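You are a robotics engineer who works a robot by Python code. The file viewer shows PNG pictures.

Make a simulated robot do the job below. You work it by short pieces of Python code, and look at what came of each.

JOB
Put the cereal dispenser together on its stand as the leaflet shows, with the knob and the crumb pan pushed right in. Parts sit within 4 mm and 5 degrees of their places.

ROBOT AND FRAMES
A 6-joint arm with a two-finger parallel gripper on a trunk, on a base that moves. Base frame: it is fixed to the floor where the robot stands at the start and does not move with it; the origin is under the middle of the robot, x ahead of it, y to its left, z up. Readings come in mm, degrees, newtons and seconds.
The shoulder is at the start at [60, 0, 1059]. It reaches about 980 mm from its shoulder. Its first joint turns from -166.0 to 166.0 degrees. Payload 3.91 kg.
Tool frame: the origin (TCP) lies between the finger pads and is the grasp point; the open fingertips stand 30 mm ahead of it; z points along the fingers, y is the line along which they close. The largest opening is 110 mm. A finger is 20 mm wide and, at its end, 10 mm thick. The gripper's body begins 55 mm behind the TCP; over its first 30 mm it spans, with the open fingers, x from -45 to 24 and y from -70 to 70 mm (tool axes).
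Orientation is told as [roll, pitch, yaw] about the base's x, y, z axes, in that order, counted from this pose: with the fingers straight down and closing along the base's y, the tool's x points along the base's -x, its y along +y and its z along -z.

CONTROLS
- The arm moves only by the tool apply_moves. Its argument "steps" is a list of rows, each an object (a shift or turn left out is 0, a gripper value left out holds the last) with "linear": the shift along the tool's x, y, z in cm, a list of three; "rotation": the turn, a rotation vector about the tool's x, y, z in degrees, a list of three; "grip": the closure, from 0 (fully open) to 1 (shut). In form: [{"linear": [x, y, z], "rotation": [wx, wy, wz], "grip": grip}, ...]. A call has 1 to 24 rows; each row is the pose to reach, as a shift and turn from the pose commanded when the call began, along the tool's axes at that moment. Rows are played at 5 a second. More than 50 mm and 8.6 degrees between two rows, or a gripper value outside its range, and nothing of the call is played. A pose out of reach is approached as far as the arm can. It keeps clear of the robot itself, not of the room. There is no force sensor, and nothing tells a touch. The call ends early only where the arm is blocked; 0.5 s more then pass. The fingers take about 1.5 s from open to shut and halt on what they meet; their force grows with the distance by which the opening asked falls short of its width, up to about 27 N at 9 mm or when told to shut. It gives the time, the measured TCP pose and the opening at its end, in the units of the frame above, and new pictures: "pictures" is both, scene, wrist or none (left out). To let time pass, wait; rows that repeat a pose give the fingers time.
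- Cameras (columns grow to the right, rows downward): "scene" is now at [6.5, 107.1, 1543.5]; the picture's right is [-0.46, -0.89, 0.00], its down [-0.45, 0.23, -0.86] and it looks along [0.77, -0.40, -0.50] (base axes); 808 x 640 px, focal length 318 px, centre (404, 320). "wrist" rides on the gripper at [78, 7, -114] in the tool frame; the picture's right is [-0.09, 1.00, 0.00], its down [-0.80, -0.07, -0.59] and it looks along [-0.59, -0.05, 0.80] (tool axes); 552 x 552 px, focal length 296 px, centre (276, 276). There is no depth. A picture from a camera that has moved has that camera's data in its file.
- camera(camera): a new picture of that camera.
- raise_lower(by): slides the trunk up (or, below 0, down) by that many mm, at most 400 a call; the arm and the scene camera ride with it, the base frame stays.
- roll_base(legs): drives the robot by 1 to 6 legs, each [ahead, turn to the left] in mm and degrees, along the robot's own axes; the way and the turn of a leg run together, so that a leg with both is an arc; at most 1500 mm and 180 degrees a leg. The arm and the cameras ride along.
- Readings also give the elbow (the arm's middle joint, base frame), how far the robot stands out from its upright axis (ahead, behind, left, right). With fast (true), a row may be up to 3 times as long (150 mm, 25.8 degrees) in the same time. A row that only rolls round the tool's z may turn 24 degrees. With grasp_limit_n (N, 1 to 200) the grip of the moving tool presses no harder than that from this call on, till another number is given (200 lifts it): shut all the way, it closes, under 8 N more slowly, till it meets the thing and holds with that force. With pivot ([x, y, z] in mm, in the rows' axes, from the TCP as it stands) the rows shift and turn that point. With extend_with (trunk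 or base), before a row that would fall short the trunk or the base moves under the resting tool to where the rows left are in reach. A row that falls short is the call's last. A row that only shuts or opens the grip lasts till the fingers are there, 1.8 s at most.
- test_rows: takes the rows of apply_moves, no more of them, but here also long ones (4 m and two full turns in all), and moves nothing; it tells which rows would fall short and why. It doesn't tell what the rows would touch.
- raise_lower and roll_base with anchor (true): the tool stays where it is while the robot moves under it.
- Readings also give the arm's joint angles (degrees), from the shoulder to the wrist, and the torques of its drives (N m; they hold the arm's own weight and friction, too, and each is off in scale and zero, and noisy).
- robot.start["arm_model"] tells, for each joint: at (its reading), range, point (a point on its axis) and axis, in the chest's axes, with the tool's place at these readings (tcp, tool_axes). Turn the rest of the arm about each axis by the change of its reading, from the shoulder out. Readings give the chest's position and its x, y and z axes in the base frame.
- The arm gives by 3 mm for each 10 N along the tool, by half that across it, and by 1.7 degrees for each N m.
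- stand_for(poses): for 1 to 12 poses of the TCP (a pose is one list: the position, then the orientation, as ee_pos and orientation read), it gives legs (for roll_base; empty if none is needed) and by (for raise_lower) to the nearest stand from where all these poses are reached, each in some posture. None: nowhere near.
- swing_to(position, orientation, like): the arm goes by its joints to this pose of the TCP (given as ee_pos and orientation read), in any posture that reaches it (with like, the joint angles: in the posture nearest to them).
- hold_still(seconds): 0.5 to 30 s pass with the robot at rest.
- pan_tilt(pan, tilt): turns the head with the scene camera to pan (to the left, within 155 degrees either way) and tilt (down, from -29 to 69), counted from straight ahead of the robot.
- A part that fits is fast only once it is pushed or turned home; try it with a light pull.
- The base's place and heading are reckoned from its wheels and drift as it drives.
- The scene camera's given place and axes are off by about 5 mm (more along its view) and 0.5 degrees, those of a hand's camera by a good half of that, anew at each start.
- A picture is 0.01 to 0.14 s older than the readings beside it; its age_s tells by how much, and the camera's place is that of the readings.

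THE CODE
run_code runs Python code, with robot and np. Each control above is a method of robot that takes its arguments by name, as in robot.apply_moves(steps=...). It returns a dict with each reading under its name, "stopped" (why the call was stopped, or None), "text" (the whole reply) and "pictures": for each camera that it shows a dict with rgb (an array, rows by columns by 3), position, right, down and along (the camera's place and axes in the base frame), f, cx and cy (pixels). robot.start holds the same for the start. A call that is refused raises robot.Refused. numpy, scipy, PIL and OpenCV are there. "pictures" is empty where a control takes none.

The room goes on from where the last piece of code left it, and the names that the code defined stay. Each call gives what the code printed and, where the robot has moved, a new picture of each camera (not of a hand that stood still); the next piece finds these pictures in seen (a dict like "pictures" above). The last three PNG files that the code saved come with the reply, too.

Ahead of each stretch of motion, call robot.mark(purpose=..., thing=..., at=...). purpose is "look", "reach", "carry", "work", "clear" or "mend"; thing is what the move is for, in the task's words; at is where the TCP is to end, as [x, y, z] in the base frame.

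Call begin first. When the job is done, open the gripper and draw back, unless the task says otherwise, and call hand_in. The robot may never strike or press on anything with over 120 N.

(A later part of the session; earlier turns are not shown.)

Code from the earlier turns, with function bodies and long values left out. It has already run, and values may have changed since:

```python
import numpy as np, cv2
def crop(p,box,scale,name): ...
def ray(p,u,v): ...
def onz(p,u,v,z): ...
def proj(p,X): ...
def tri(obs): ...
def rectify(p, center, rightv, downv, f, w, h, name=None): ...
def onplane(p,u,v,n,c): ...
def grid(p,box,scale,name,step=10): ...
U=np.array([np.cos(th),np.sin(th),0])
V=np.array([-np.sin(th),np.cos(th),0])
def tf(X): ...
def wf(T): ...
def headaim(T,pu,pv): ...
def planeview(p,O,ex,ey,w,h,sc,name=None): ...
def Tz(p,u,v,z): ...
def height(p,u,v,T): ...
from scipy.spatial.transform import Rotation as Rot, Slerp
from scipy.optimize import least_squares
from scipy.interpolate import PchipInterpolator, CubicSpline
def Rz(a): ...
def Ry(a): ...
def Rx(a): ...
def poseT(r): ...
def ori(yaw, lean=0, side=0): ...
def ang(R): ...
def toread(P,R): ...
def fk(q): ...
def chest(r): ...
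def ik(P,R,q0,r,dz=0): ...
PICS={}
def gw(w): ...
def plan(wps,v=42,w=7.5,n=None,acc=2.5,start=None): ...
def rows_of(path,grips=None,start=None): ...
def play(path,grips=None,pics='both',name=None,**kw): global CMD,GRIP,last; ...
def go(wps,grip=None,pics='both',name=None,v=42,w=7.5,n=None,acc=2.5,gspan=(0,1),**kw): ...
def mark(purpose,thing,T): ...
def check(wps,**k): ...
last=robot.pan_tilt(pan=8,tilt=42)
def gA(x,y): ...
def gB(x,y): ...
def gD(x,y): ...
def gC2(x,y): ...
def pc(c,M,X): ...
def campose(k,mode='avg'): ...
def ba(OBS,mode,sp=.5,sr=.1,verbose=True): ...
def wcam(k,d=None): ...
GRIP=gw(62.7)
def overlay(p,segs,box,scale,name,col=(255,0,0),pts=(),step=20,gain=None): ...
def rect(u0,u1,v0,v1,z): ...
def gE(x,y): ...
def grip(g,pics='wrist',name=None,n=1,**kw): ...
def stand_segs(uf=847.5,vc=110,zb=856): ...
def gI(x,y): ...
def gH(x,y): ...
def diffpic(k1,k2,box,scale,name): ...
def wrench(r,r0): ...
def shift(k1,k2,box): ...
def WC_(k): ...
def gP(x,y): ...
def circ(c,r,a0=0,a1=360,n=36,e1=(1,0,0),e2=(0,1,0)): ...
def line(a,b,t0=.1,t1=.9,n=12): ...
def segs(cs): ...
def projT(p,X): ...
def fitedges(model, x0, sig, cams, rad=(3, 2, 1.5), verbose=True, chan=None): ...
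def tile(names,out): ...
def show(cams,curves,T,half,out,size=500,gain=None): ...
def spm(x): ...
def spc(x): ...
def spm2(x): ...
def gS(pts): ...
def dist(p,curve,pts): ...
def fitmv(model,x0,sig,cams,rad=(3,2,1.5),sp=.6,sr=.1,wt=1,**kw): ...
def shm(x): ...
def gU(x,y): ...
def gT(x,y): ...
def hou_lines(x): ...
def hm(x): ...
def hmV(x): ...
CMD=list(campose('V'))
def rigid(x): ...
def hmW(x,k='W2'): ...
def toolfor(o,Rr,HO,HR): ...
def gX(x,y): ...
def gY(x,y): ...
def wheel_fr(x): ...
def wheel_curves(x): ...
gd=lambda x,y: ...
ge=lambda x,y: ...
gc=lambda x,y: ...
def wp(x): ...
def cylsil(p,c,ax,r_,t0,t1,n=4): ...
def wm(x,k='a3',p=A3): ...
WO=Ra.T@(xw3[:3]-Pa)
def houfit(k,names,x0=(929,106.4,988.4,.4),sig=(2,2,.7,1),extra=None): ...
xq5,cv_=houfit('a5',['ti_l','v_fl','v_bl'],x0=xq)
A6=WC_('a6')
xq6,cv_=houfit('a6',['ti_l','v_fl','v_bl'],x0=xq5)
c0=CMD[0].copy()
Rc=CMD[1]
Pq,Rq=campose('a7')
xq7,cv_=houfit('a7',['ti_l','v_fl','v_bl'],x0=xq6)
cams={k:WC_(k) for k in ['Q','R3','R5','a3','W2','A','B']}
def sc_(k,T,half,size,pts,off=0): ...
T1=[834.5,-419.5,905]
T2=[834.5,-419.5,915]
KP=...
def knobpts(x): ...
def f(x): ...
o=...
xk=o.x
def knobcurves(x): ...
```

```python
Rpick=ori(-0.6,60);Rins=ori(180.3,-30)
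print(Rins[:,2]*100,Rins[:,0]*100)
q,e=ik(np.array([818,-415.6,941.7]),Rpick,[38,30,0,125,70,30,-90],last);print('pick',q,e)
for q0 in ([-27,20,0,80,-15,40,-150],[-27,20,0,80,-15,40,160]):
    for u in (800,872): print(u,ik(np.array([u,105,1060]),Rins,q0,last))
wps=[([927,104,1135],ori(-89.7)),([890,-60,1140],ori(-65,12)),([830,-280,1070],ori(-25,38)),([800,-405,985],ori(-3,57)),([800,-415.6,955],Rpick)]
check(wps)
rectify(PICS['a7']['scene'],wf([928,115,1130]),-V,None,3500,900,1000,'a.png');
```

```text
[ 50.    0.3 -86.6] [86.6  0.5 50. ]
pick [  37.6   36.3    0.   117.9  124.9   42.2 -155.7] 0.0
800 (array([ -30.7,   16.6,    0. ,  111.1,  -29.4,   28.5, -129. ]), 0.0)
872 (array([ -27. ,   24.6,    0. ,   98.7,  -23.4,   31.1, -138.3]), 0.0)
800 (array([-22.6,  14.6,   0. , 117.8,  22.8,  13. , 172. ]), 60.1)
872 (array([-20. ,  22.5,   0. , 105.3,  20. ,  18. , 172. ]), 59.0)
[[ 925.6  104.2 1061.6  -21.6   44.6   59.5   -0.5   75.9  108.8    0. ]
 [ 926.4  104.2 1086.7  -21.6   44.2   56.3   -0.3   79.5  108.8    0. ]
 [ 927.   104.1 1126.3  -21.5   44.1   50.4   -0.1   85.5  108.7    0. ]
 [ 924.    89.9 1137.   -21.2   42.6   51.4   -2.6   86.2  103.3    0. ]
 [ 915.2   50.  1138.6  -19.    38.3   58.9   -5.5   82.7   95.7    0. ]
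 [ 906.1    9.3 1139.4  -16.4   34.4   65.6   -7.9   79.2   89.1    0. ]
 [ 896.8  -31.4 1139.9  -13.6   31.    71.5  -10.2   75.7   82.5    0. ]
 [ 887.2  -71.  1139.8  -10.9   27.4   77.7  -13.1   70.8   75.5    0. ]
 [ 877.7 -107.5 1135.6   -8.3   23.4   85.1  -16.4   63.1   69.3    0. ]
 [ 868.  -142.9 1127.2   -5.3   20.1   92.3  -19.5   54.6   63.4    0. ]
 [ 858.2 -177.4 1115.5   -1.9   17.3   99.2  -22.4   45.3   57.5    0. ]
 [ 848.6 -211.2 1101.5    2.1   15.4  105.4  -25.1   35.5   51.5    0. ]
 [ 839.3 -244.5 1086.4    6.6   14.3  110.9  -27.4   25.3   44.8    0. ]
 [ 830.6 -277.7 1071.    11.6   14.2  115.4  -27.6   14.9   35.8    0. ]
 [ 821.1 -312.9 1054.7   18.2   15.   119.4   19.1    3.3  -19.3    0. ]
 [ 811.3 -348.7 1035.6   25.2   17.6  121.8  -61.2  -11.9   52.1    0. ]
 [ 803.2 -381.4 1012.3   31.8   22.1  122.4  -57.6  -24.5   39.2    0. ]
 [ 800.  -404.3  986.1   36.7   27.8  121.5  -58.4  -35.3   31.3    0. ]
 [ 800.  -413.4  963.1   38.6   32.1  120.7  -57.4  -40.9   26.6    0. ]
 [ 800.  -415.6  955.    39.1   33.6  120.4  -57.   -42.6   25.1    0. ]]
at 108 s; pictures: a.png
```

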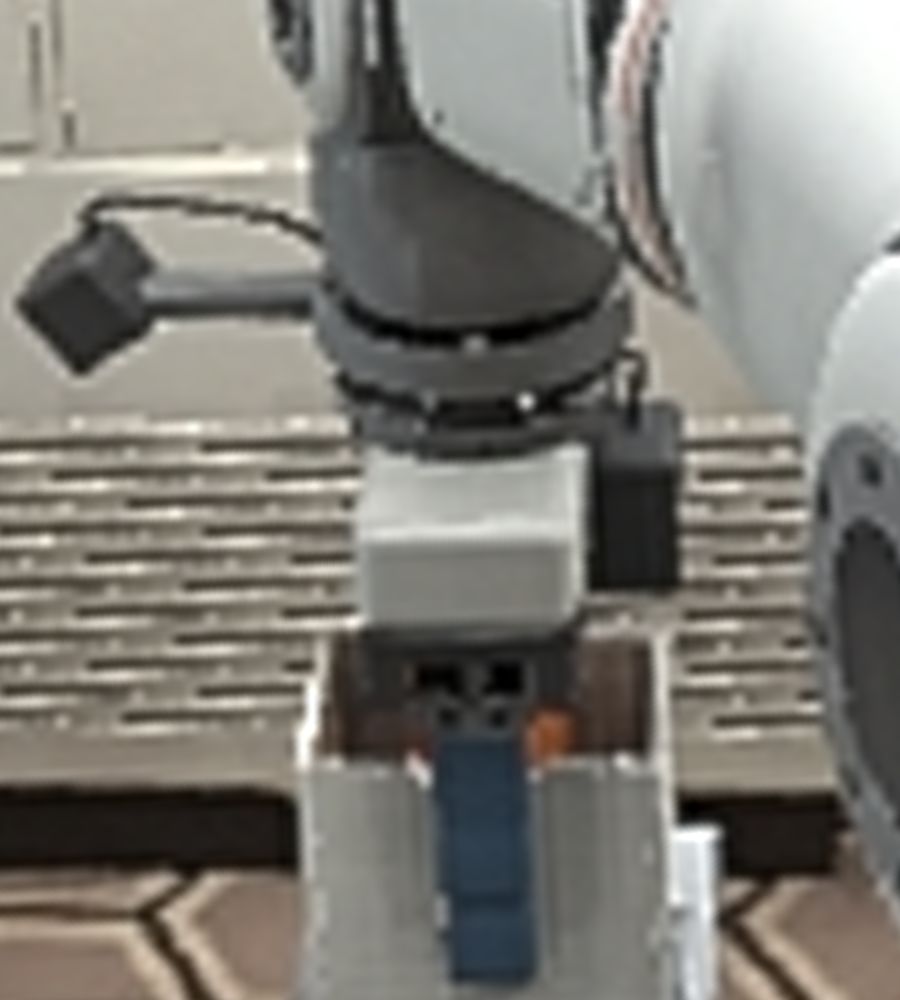

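```python
def jpath(q0,q1,pts,n,start=None,acc=2.5,wspan=(0,1)):
    # TCP along a spline through pts; wrist joints turn evenly
    c,C=chest(last);P0=np.array((start or CMD)[0]);Ps=np.array([P0]+[np.array(p,float) for p in pts])
    t=np.r_[0,np.cumsum(np.linalg.norm(np.diff(Ps,axis=0),axis=1))];fp=PchipInterpolator(t/t[-1],Ps)
    a=min(acc,n/2)/n;x=np.arange(1,n+1)/n;vm=1/(1-a)
    f_=np.where(x<a,vm*x*x/(2*a),np.where(x>1-a,1-vm*(1-x)**2/(2*a),vm*(x-a/2)))
    q=np.array(q0,float);out=[];qs=[]
    for s_ in f_:
        P_=fp(s_);w_=np.clip((s_-wspan[0])/(wspan[1]-wspan[0]),0,1);q[4:]=np.array(q0[4:])*(1-w_)+np.array(q1[4:])*w_
        def g(y):
            qq=q.copy();qq[[0,1,3]]=y;return C@fk(qq)[0]+c-P_
        q[[0,1,3]]=least_squares(g,q[[0,1,3]]).x;out.append((P_,C@fk(q)[1]));qs.append(q.copy())
    return out,np.array(qs)
def steps(path,start=None):
    P=[(start or CMD)]+list(path)
    return np.array([[np.linalg.norm(b[0]-a[0]),np.degrees(Rot.from_matrix(a[1].T@b[1]).magnitude())] for a,b in zip(P,P[1:])])
def boxpts(x0,x1,y0,y1,z0,z1,n=4): return np.array([[x,y,z] for x in np.linspace(x0,x1,n) for y in np.linspace(y0,y1,n) for z in np.linspace(z0,z1,n)])
def handpts(w):
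    return np.vstack([boxpts(-10,10,w/2,w/2+12,-55,30),boxpts(-10,10,-w/2-12,-w/2,-55,30),boxpts(-24,24,-62,62,-112,-55,5),boxpts(-45,-24,-28,28,-120,-65),boxpts(66,106,-11,24,-140,-100),
      np.vstack([circ([0,0,z],42,n=13) for z in (-120,-150,-180)]),np.vstack([circ([0,0,z],55,n=13) for z in (-190,-230)])])
def dbox(P,lo,hi): return np.linalg.norm(np.maximum(0,np.maximum(np.array(lo)-P,P-np.array(hi))),axis=1).min()
def dleaf(P):
    Q=P-[710,126,1100];s_=Q@np.array([-.505,0,-.863]);n_=Q@np.array([.863,0,-.505]);return dbox(np.stack([s_,Q[:,1],n_],1),[0,0,-1],[310,440,5])
OBST={'hop':([775,-160,845],[922,-32,1019]),'stand':([888,54,840],[1048,158,1000]),'hous':([899,63,988],[957,148,1078])}
def clear(path,w,extra=None,skip=()):
    H_=handpts(w) if extra is None else np.vstack([handpts(w),extra]);out=[]
    for p,R_ in path:
        P=H_@R_.T+p;out.append([dleaf(P),P[:,2].min()-846]+[dbox(P,*b) for k,b in OBST.items() if k not in skip])
    return np.array(out)
st=(np.array([926,104,1135.]),ori(-89.7))
qa,_=ik(*st,last['joint angles'],last)
PRE=np.array([795,-415.5,968.]);qb,e=ik(PRE,Rpick,[38,30,0,120,-57,-42,25],last);print(qa,qb,e)
path,qs=jpath(qa,qb,[[885,-70,1135],[830,-290,1075],PRE],20,start=st)
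print(np.c_[np.array([p for p,_ in path]),np.array([ang(R_) for _,R_ in path]),steps(path,st),clear(path,70)])
t_=robot.test_rows(steps=rows_of([st]+path));print(t_['text'])
```

```text
[-21.5  43.9   0.   49.3  -0.   86.8 108.7] [ 39.5  31.6   0.  121.1 -58.7 -42.1  26.9] 0.0
[[ 924.5   97.4 1135.   -89.     0.5    0.7    6.7    1.1  164.7  258.4
   146.   104.5   27.5]
 [ 919.9   77.8 1135.   -86.8    2.     2.8   20.2    3.4  165.2  256.4
   127.7  103.    28.2]
 [ 912.7   46.7 1135.   -83.     4.7    6.2   31.8    5.9  164.   253.4
   102.   101.    30.5]
 [ 905.1   14.3 1135.   -78.9    8.     9.8   33.3    6.6  169.3  250.4
    83.6  107.2   46.9]
 [ 897.5  -18.  1135.   -74.6   11.7   13.1   33.2    6.9  164.5  248.
    75.1  124.8   71.5]
 [ 889.8  -50.1 1135.   -70.3   15.9   15.9   33.     7.   154.1  246.1
    73.1  142.3   98.2]
 [ 882.1  -81.9 1134.7  -66.1   20.4   18.2   32.8    7.1  155.8  244.8
    71.8  161.5  125.5]
 [ 874.3 -114.2 1131.7  -61.8   25.1   19.7   33.3    6.9  168.9  241.6
    68.6  181.3  153. ]
 [ 866.3 -146.7 1125.8  -57.3   29.7   20.2   33.9    6.6  182.9  236.2
    65.2  201.8  174.8]
 [ 858.4 -179.  1117.4  -52.6   34.1   19.9   34.3    6.4  203.9  229.2
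    74.1  223.3  195.9]
 [ 850.4 -210.7 1107.2  -47.6   38.3   18.9   34.3    6.1  232.2  220.8
    72.6  245.7  220.1]
 [ 842.6 -241.5 1095.7  -42.2   42.    17.1   33.8    5.9  266.4  211.4
    73.2  264.5  247. ]
 [ 835.  -270.9 1083.5  -36.4   45.5   14.9   32.8    5.7  304.1  201.5
    84.4  285.2  275.6]
 [ 827.7 -298.7 1070.8  -30.3   48.6   12.3   31.4    5.6  342.   191.3
   100.4  308.   305. ]
 [ 820.5 -325.3 1054.8  -23.9   51.2    9.4   31.8    5.3  369.   177.6
   107.7  332.   335.3]
 [ 813.5 -350.8 1035.   -17.5   53.4    6.6   33.     5.   397.7  160.
   123.7  357.4  365.1]
 [ 806.6 -375.3 1012.3  -11.3   55.6    4.1   34.1    4.9  427.4  134.8
   147.6  384.1  392. ]
 [ 800.3 -397.5  988.8   -5.5   57.8    1.9   33.     4.7  455.5  106.2
   173.8  407.5  417.4]
 [ 796.3 -411.1  973.3   -1.8   59.4    0.5   21.     3.   473.1   86.8
   188.9  422.1  433.4]
 [ 795.  -415.5  968.    -0.6   60.     0.     7.     1.   478.9   80.2
   193.7  427.1  438.7]]
every row is in reach
at 108 s; pictures: scene, wrist
```

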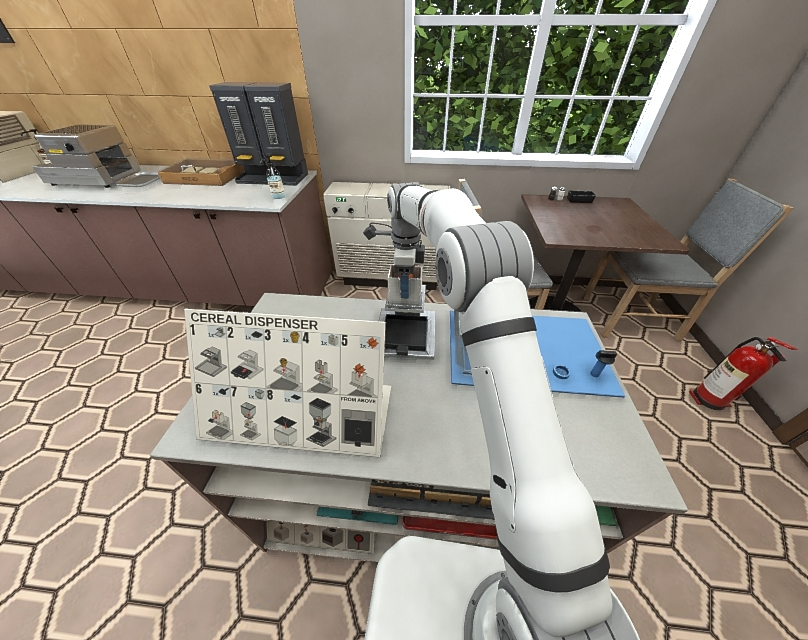

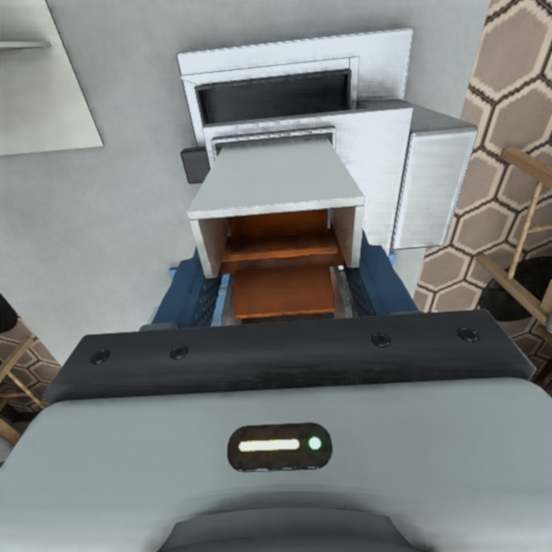

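```python
mark('clear','paddle wheel',[927,104,1135])
c0=CMD[0].copy();Rc=CMD[1]
play([(c0+[.6,.2,2.8],Rc)],None,None)
grip(gw(78),pics=None)
go([st],v=28,name='a8')
A8=WC_('a8');xq8,cv_=houfit('a8',['ti_l','ti_fl2','ti_bl2','v_fl','v_bl','ti_r'],x0=xq7)
xw_=np.r_[xq8[0],xq8[1],1038.8,xq8[3],0,33,23.3,9.8,31,5.5]
D_=wheel_curves(xw_)
overlay(A8,segs([D_['tip1'],D_['tip2'],D_['tip0'],D_['tip3']]),(200,110,360,290),7,'a.png',gain=.7)
```

```text
t 107.9 P [ 927.1  104.  1057.1] ang [-89.8   0.3  -0. ] err [ 1.3 -0.4  1. ] [ 0.1  0.2 -0.2] w 61.6 q [-21.7, 44.7, 0.0, 60.0, -0.3, 75.3, 109.1] tq [-0.21, -24.69, 0.38, -7.64, -0.16, -0.13, 0.06]
t 108.7 P [ 927.7  105.4 1055.7] ang [-89.8   0.3  -0. ] err [ 1.9  1.  -0.4] [ 0.1  0.2 -0.2] w 77.8 q [-21.7, 44.7, 0.0, 60.2, -0.3, 75.2, 109.1] tq [0.14, -26.35, 0.6, -8.67, -0.07, -0.1, -0.01]
t 110.4 P [ 926.9  103.8 1135.2] ang [-89.8   0.3  -0. ] err [ 0.9 -0.2  0.2] [-0.3 -0.  -0. ] w 77.8 q [-21.6, 43.7, 0.0, 49.6, -0.3, 86.7, 109.0] tq [-0.23, -25.55, 0.62, -8.8, -0.03, 0.05, 0.09]
fit [927.1, 105.54, 988.59, 0.31] med res 0.11 n 42 / 44
at 110 s; pictures: scene, wrist, a.png
```

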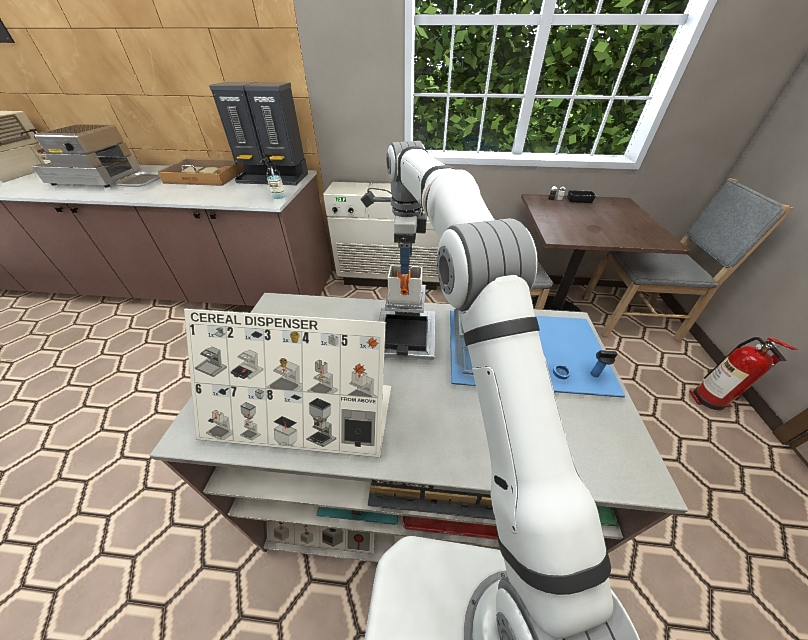

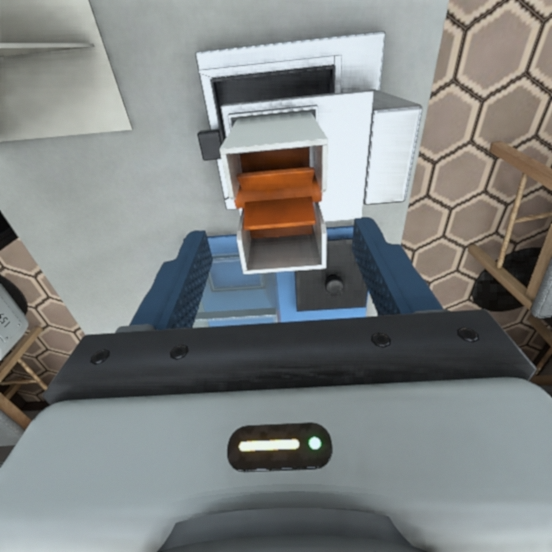

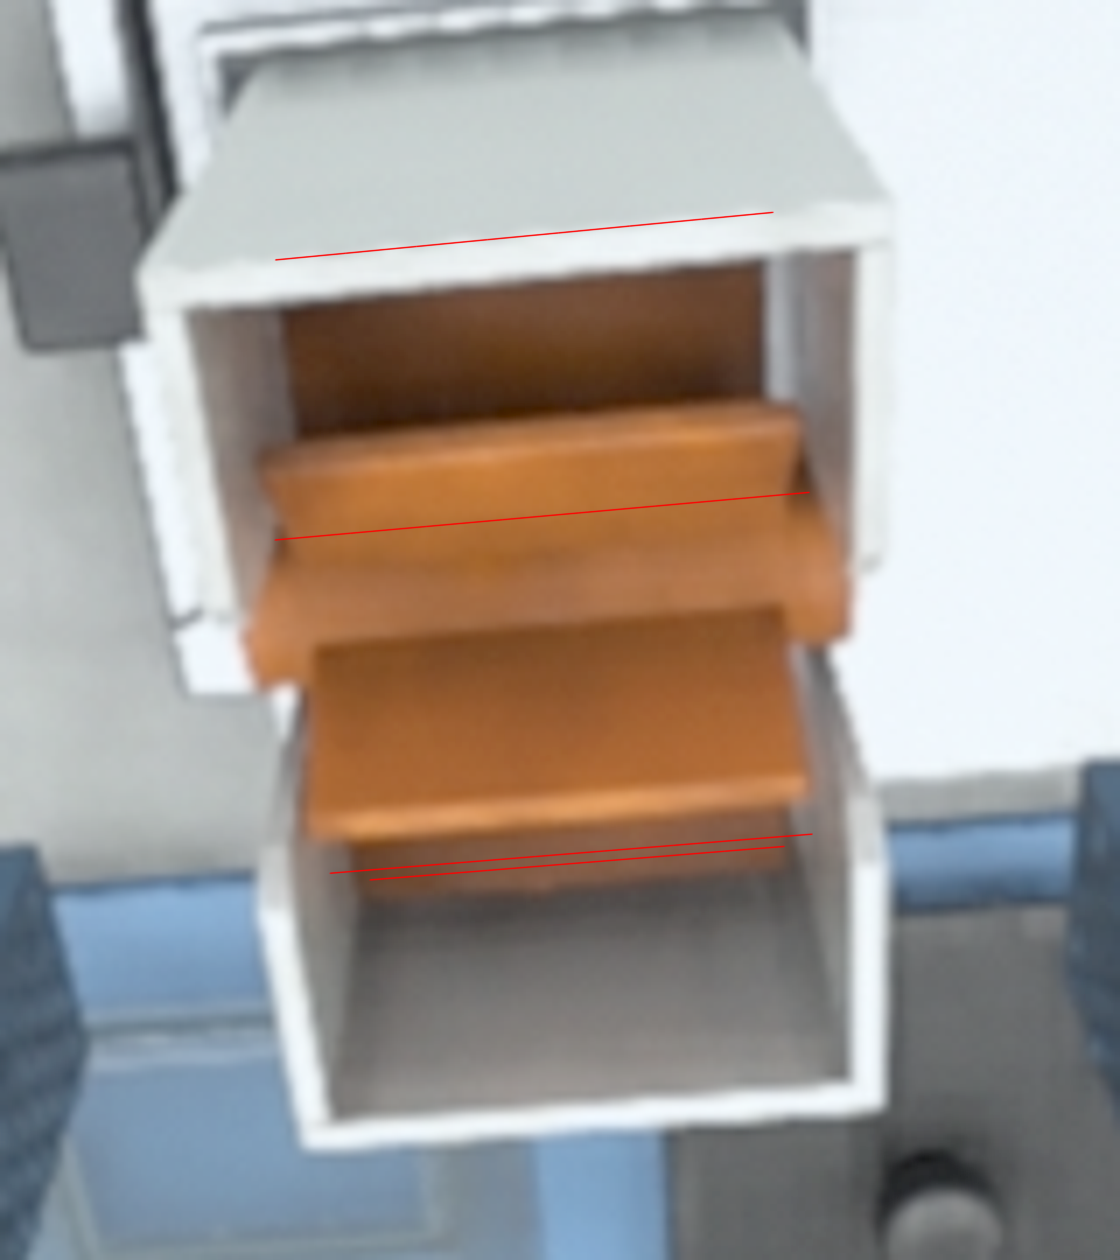

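```python
def wroll(k,x0,sig=(1,.7,.5,5),items=None):
    p=WC_(k)
    def m(x):
        c=np.array(x[:3]);Rr=Rz(.3)@Rx(x[3]);Rp,lp=33,23.3;T=lambda P:np.array(P)@Rr.T+c;ax=np.array([1.,0,0])
        def pe(i,r_,t):
            a=np.radians(60*i);return r_*np.array([0,np.cos(a),np.sin(a)])+t*np.array([0,-np.sin(a),np.cos(a)])
        cs=[T(line(pe(i,Rp,t)-ax*lp,pe(i,Rp,t)+ax*lp)) for i,t in items]
        for sg in (1,-1): cs+=[T(line(pe(2,18,-1.5)+ax*lp*sg,pe(2,Rp,-1.5)+ax*lp*sg,n=6))]
        return [(k,c_) for c_ in cs]
    x=fitedges(m,x0,sig,{k:p},rad=(4,3,2));return x,m(x)
xr,cv_=wroll('a8',[926.5,105.8,1038.8,-13],items=[(1,-1.5),(2,1.5),(3,-1.5)])
overlay(A8,segs([c for _,c in cv_]),(200,110,360,290),7,'a.png',gain=.7)
PICS['a8b']=dict(PICS['a8']);PICS['a8b']['wrist']=seen['wrist']
xr2,cv_=wroll('a8b',xr,items=[(1,-1.5),(2,1.5),(3,-1.5)])
print(seen['wrist']['age_s'],PICS['a8']['wrist']['age_s'])
rectify(seen['scene'],wf([928,105,1040]),-V,None,7000,900,900,'b.png');
```

```text
fit [926.34, 106.63, 1039.57, -10.24] med res 0.19 n 46 / 48
fit [926.35, 106.84, 1039.87, -10.03] med res 0.19 n 46 / 48
0.045 0.045
at 110 s; pictures: a.png, b.png
```

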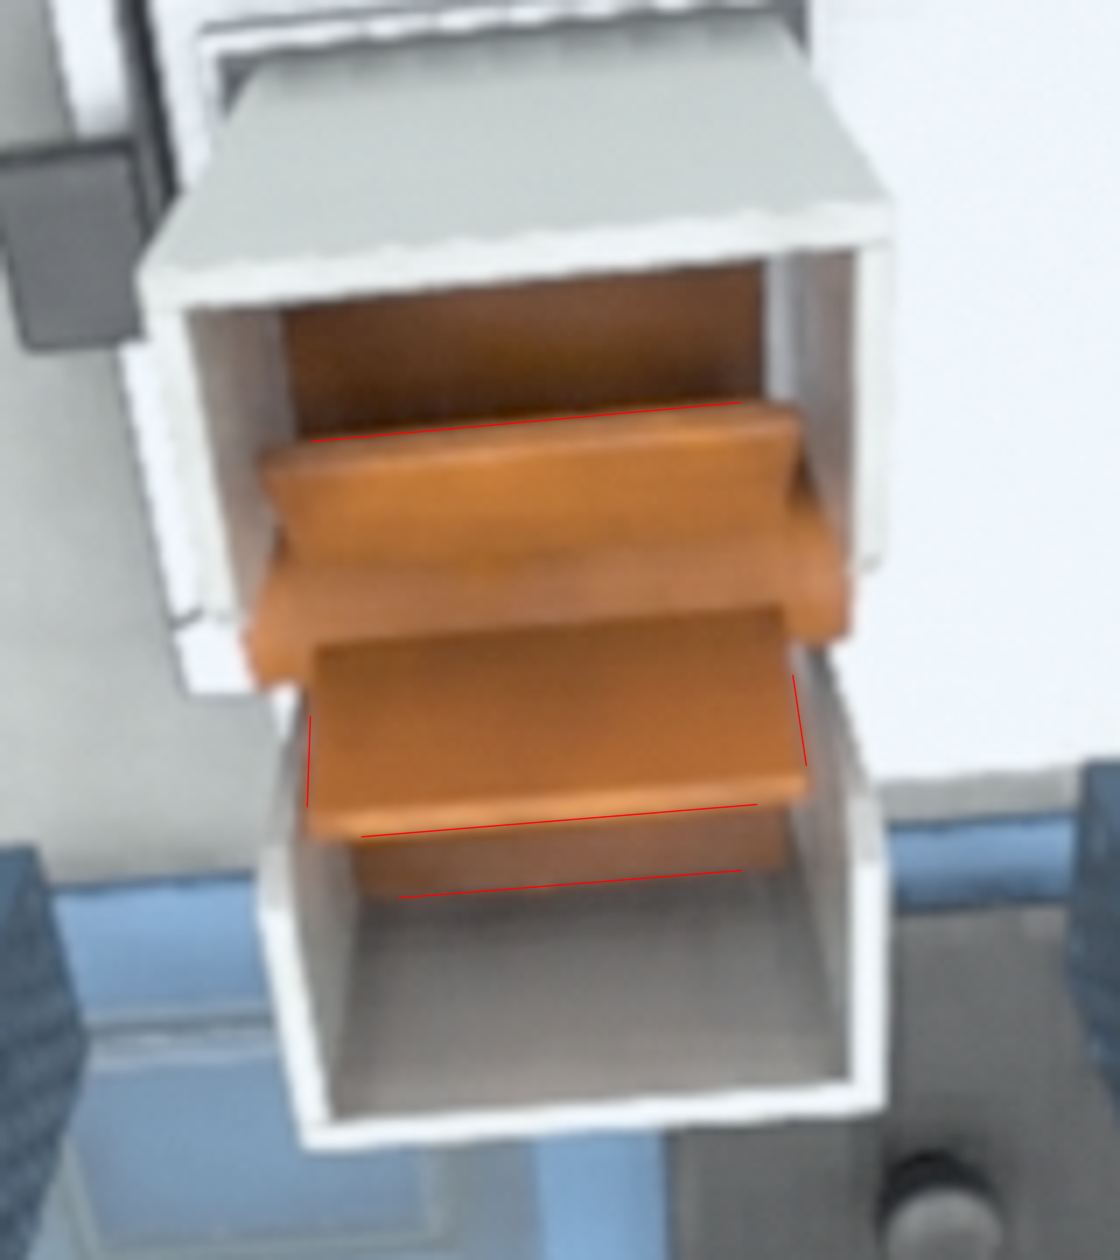

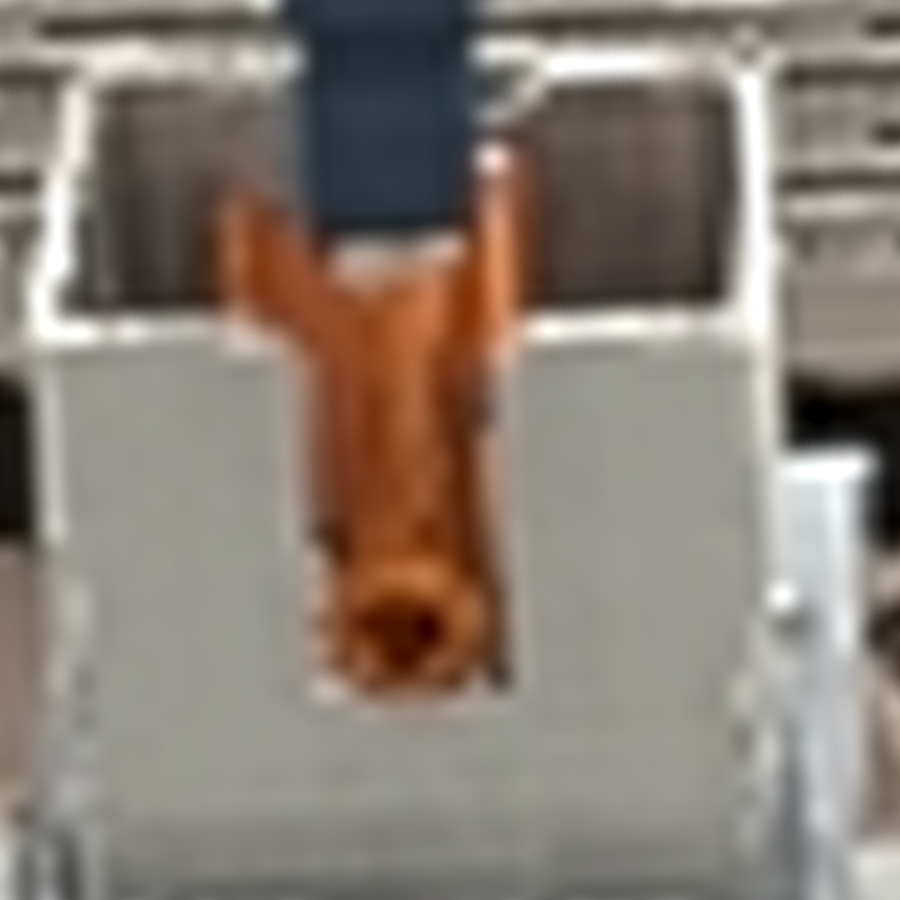

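```python
mark('reach','knob',[818,-415.6,942])
qa=np.array(last['joint angles'],float);qa,_=ik(*CMD,qa,last)
path,qs=jpath(qa,qb,[[885,-70,1135],[830,-290,1075],PRE],19)
print(steps(path).max(0))
play(path,list(np.linspace(GRIP,gw(62),len(path))),name='k1')
K1=WC_('k1')
overlay(K1,segs(knobcurves(xk)),(190,20,370,300),4.5,'a.png',gain=.7)
```

```text
[36.4  7.5]
t 114.7 P [ 797.  -414.4  968.9] ang [-0.5 59.9 -0. ] err [2.  1.1 0.9] [0.  0.1 0.1] w 61.6 q [39.5, 31.3, 0.0, 121.3, -58.8, -41.9, 27.0] tq [-0.6, -19.68, 0.73, -5.23, 0.35, -0.83, 0.01]
at 115 s; pictures: scene, wrist, a.png
```

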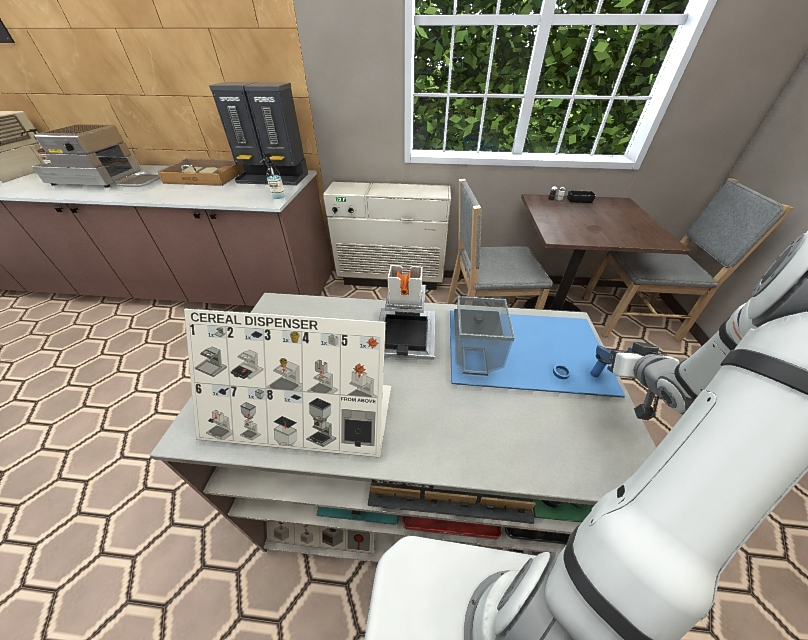

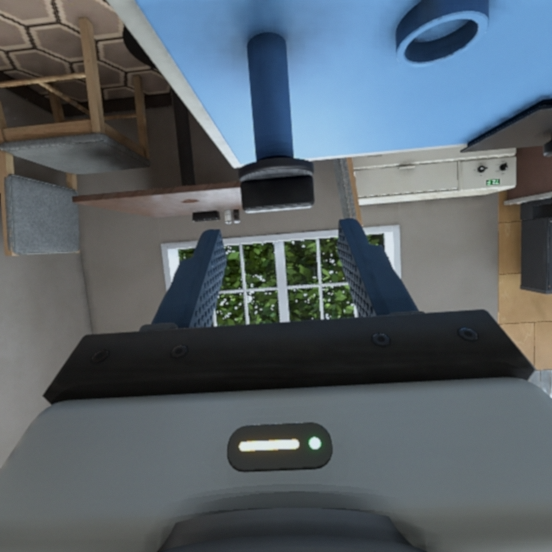

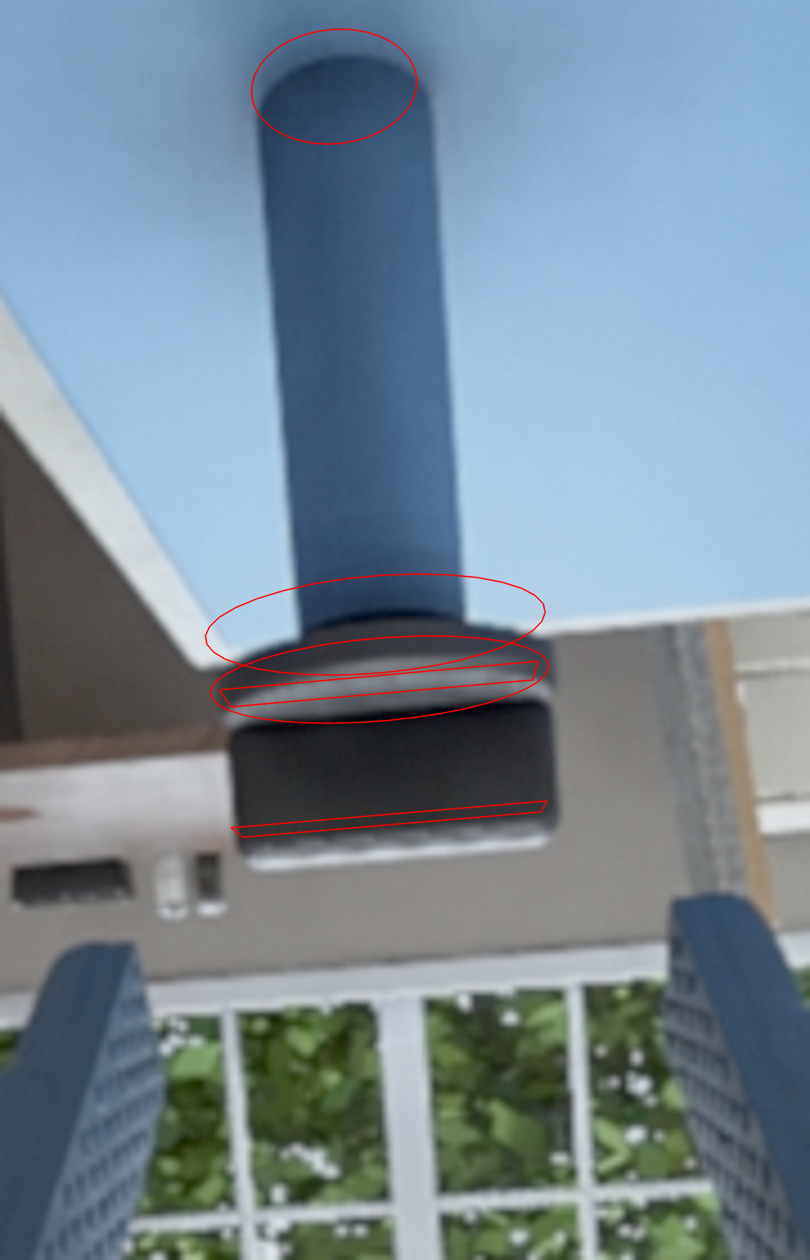

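```python
def gK(x,y): return (190+x/4.5,20+y/4.5)
def Tu(p,x,y,u): return tf(onplane(p,x,y,U,u))
print(campose('k1')[0],campose('k1','cam')[0],ang(campose('k1','cam')[1]))
print('wing base',Tu(K1,*gK(390,712),830),'top far',Tu(K1,*gK(398,861),839.5),'disc top front',Tu(K1,*gK(385,658),814),'disc bot front',Tu(K1,*gK(380,620),814),'ends',Tu(K1,*gK(232,780),831),Tu(K1,*gK(556,760),831))
print('tube',Tu(K1,*gK(345,55),824.3),Tu(K1,*gK(262,200),834),Tu(K1,*gK(436,190),834))
overlay(K1,segs([circ([828.6,-325.4,847],20.5),circ([828.6,-325.4,855],20.5)])+rect(770.7,1067,-468.7,-30.5,847),(100,0,552,220),3.3,'a.png')
cams={k:WC_(k) for k in ['Q','R3','R5','a3','W2','B','k1']}
def km(x):
    u,v,yaw,rd,zd,td,zt,hl,ht,rt,zm=x;Kp=knobpts(x[:9]);out=[]
    for k,p in cams.items():
        o=tf(p['position']);az=np.degrees(np.arctan2(o[1]-v,o[0]-u))
        out+=[(k,circ([u,v,zd-td],rd,az-55,az+55,14)),(k,circ([u,v,zm],rt,az-50,az+50,8))]
        out+=[(k,c_) for c_ in cylsil(p,np.array([u,v,zm]),np.array([0,0,1.]),rt,3,14 if k!='k1' else 55,5)]
        if k in ('Q','R3','R5','W2','k1'): out+=[(k,line(Kp(1,-1,zt),Kp(1,1,zt),.1,.5 if k!='k1' else .9,6))]
        if k=='k1': out+=[(k,line(Kp(-1,-1,zd),Kp(-1,1,zd),.15,.85,8))]+[(k,line(Kp(-1,sg,zd),Kp(-1,sg,zt),.25,.75,5)) for sg in (1,-1)]
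    return out
xk2,cv_,dd=fitmv(km,[835,-414.8,-.6,21,919,4.5,936.5,19.5,4.5,10.5,848],[2,2,1,1,3,1,3,1,.5,1,2],cams,rad=(5,4,3,2))
show({k:cams[k] for k in ['R3','a3','k1']},cv_,T1,55,'b.png',600,gain=.6)
```

```text
[ 796.5 -414.3  969.6] [ 795.9 -414.3  970.2] [-0.6 59.9  0.1]
wing base [ 830.  -414.3  920.3] top far [ 839.5 -415.   937.3] disc top front [ 814.  -413.9  917.9] disc bot front [ 814.  -414.1  913.8] ends [ 831.  -434.7  926.6] [ 831.  -394.3  927.6]
tube [ 824.3 -413.6  849.1] [ 834.  -425.3  857.8] [ 834.  -404.1  858.9]
fit [833.95, -414.56, -0.6, 21.31, 918.13, 5.67, 933.54, 20.01, 5.63, 10.74, 847.58]
{'Q': [-0.54, 0.12, -0.7, 0.03, 0.03, -0.02], 'R3': [0.09, 0.05, -0.16, -0.04, -0.05, 0.01], 'R5': [-0.3, 0.17, -1.17, 0.01, 0.05, -0.01], 'a3': [1.72, -0.5, 0.61, -0.01, -0.01, 0.03], 'W2': [-0.17, 0.04, 0.1, -0.01, 0.09, -0.01], 'B': [-0.02, 0.04, 0.02, 0.01, -0.03, -0.0], 'k1': [0.28, 0.0, 1.98, -0.01, -0.03, 0.0]}
at 115 s; pictures: a.png, b.png
```

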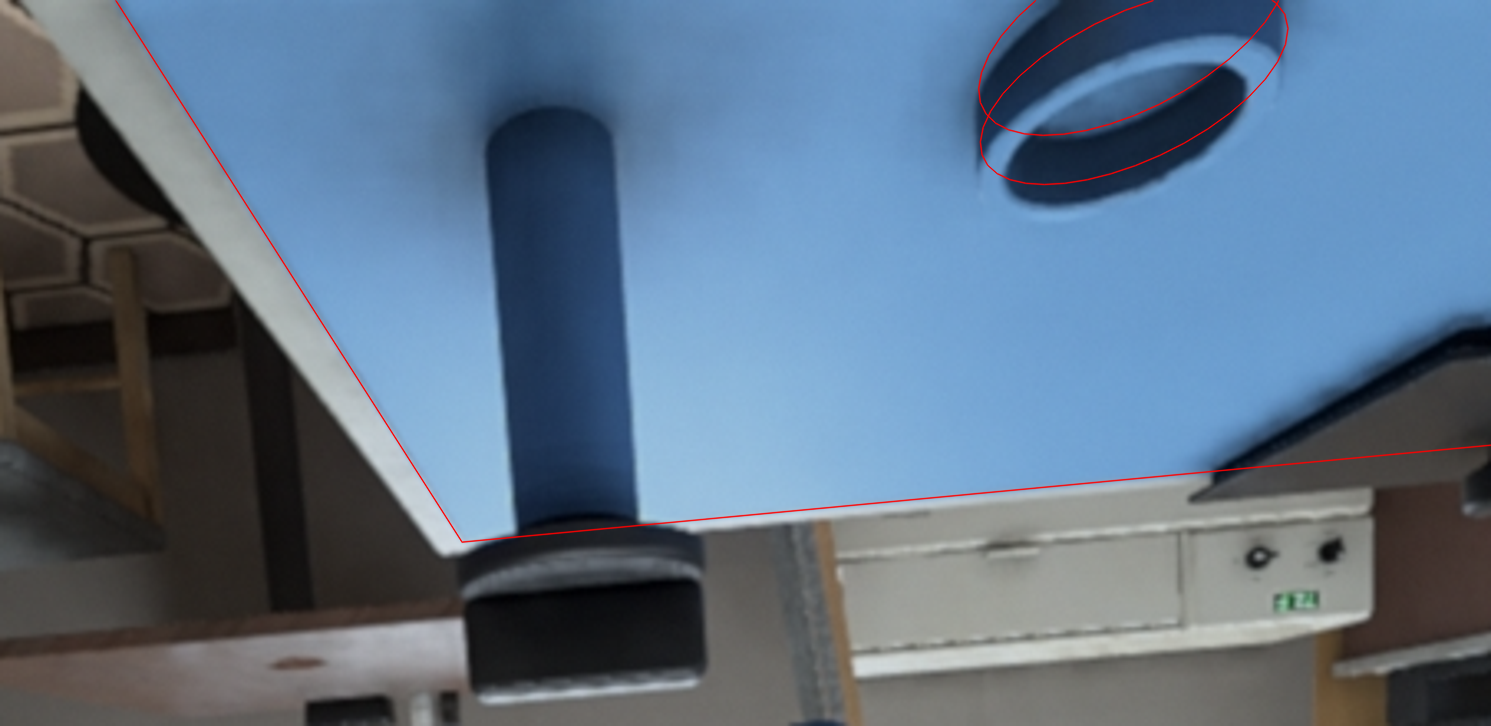

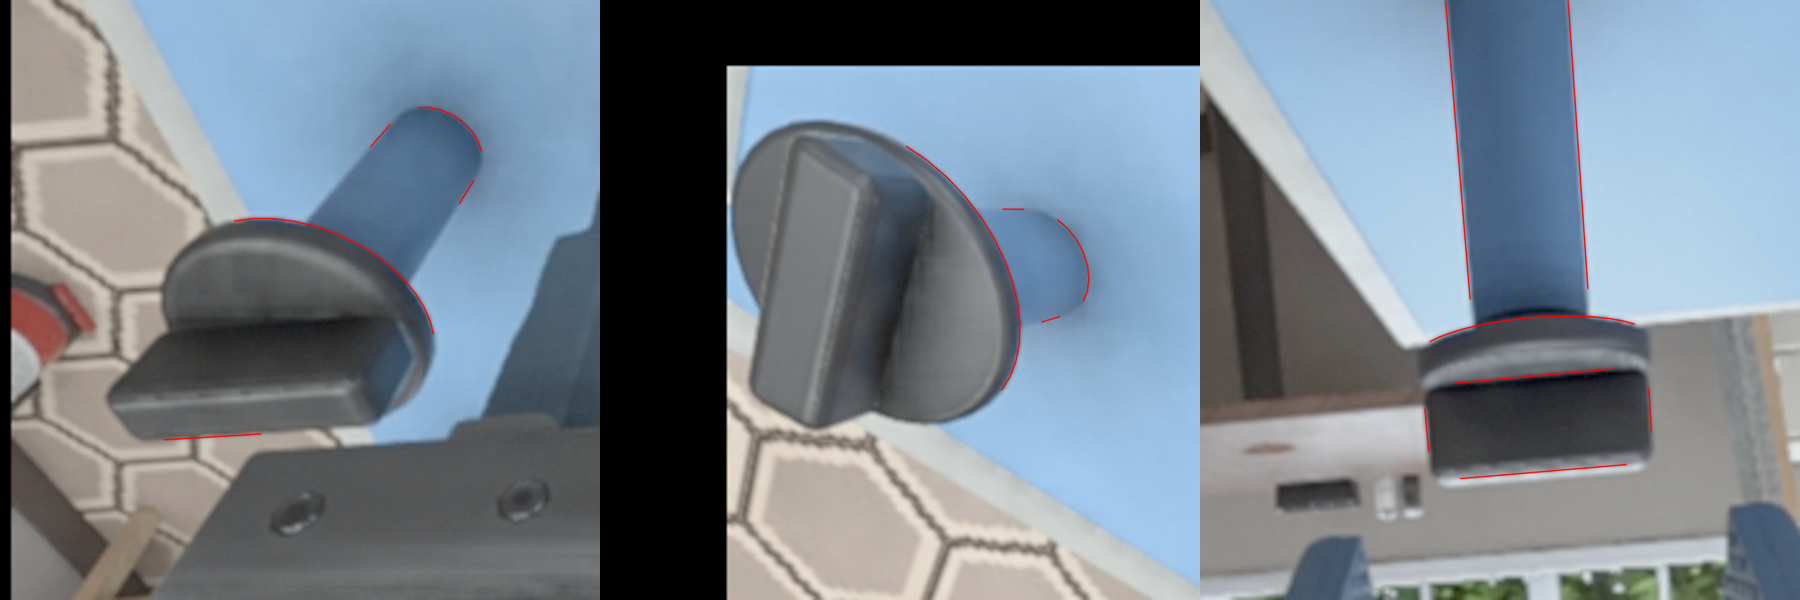

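```python
go([([816,-415.2,946],Rpick)],grip=gw(52),gspan=(.5,1),v=9,name='k2')
K2=WC_('k2')
def km2(x,k='k2'):
    u,v,zd=x;Kp=knobpts([u,v,-.6,21.3,zd,5.7,zd+17,20,5]);p=WC_(k)
    out=[(k,circ([u,v,zd-5.7],21.3,125,235,14)),(k,line(Kp(-1,-1,zd),Kp(-1,1,zd),.15,.85,8)),(k,circ([u,v,zd-70.5],10.7,130,230,8))]
    return out+[(k,c_) for c_ in cylsil(p,np.array([u,v,zd-70.5]),np.array([0,0,1.]),10.7,3,55,8)]
x_=fitedges(km2,[834.3,-414.5,919.5],[1,2,3],{'k2':K2},rad=(5,3,2))
Pk,Rk=campose('k2');print(Pk,'corner',Pk+Rk@[10,0,30]-x_)
overlay(K2,segs([c for _,c in km2(x_)]),(190,60,370,330),4.5,'a.png',gain=.7)
```

```text
t 116.5 P [ 818.2 -414.1  946. ] ang [-0.8 60.3  0.2] err [2.2 1.1 0. ] [ 0.1 -0.3  0. ] w 51.4 q [37.6, 35.6, 0.0, 118.6, -55.0, -42.5, 24.3] tq [-0.21, -20.68, 0.26, -5.87, 0.16, -0.85, 0.05]
fit [834.39, -415.62, 919.71] med res 0.21 n 45 / 46
[ 817.4 -413.7  946. ] corner [4.1 1.8 2.7]
at 117 s; pictures: scene, wrist, a.png
```

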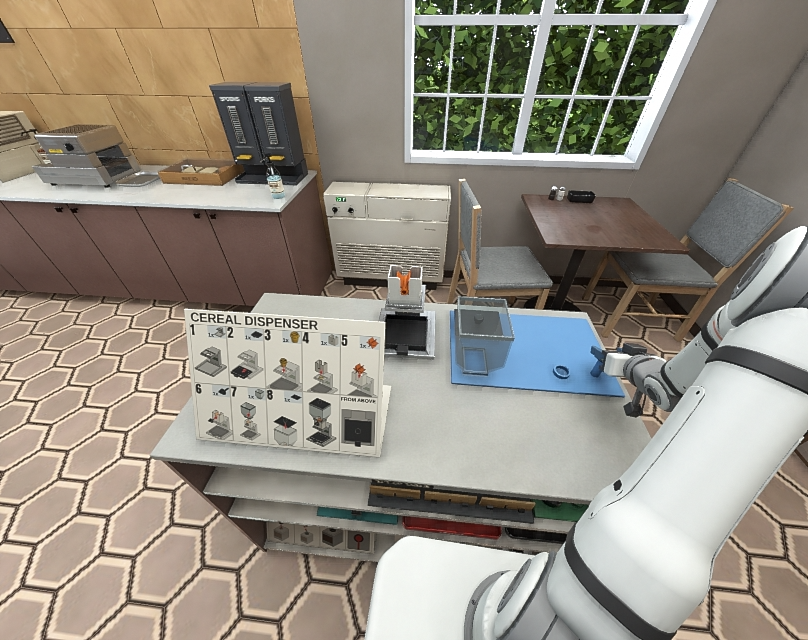

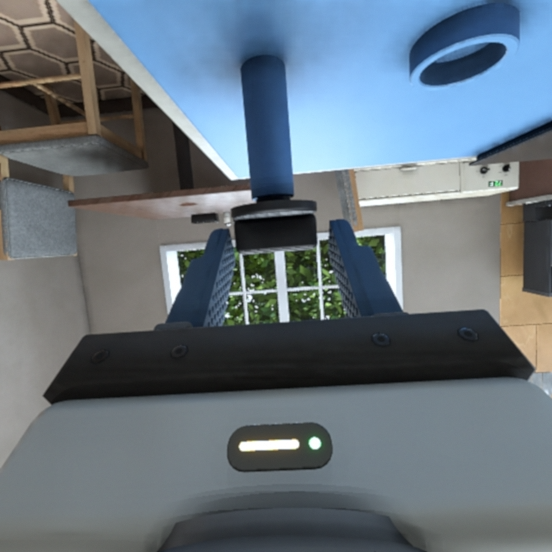

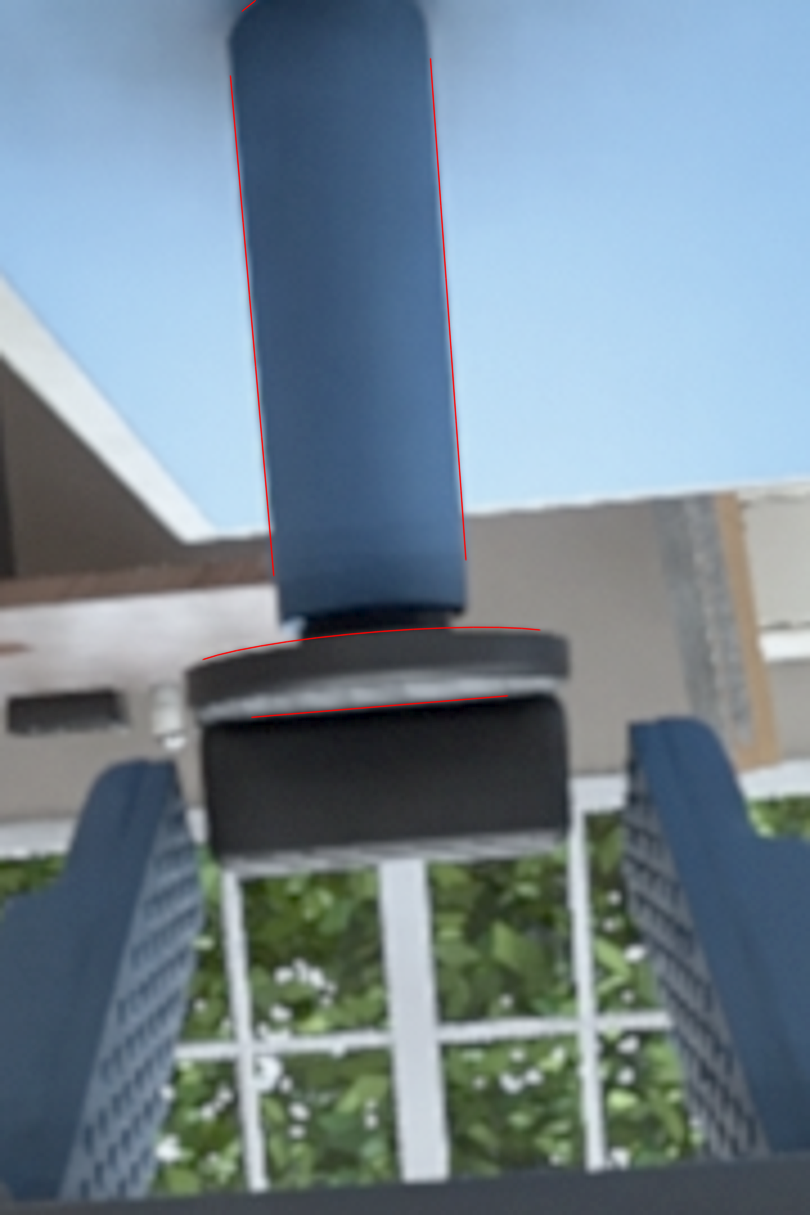

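```python
play([(CMD[0]+[0,-1.5,0],CMD[1])],[gw(48)],None)
grip(1.0,name='k3')
print(wrench(PICS['k3']['r'],PICS['k2']['r']))
mark('carry','knob',[872,105,1060])
if 38<last['gripper_width']<41.2:
    c0=CMD[0].copy()
    go([(c0+[0,0,88],CMD[1])],v=18,name='k4')
    overlay(WC_('k3'),[],(200,40,350,290),5,'/tmp/a.bmp',gain=.6);overlay(WC_('k4'),[],(200,40,350,290),5,'/tmp/b.bmp',gain=.6);tile(['/tmp/a.bmp','/tmp/b.bmp'],'a.png')
```

```text
t 117.5 P [ 815.8 -414.2  946.8] ang [-0.8 60.2  0.2] err [-0.2  2.5  0.8] [ 0.1 -0.2  0. ] w 47.7 q [37.8, 35.6, 0.0, 118.6, -55.4, -42.5, 24.5] tq [0.07, -20.08, 0.65, -5.54, 0.3, -0.93, -0.02]
t 118.6 P [ 816.1 -414.3  946.3] ang [-0.8 60.3  0.2] err [0.1 2.4 0.3] [ 0.1 -0.3  0. ] w 40.9 q [37.8, 35.7, 0.0, 118.5, -55.3, -42.5, 24.5] tq [-0.26, -19.8, 0.41, -5.19, 0.18, -0.86, 0.0]
('F', [0.5, -0.6, 1.7], 'M', [0.12, 0.36, 0.12])
t 120.6 P [ 815.7 -416.5 1033.1] ang [-0.8 60.2  0.2] err [-0.3  0.2 -0.9] [ 0.1 -0.2  0. ] w 40.9 q [38.0, 25.3, 0.0, 117.5, -67.7, -37.0, 40.3] tq [0.39, -18.76, 0.75, -7.16, 0.35, -0.88, 0.03]
at 121 s; pictures: scene, wrist, a.png
```

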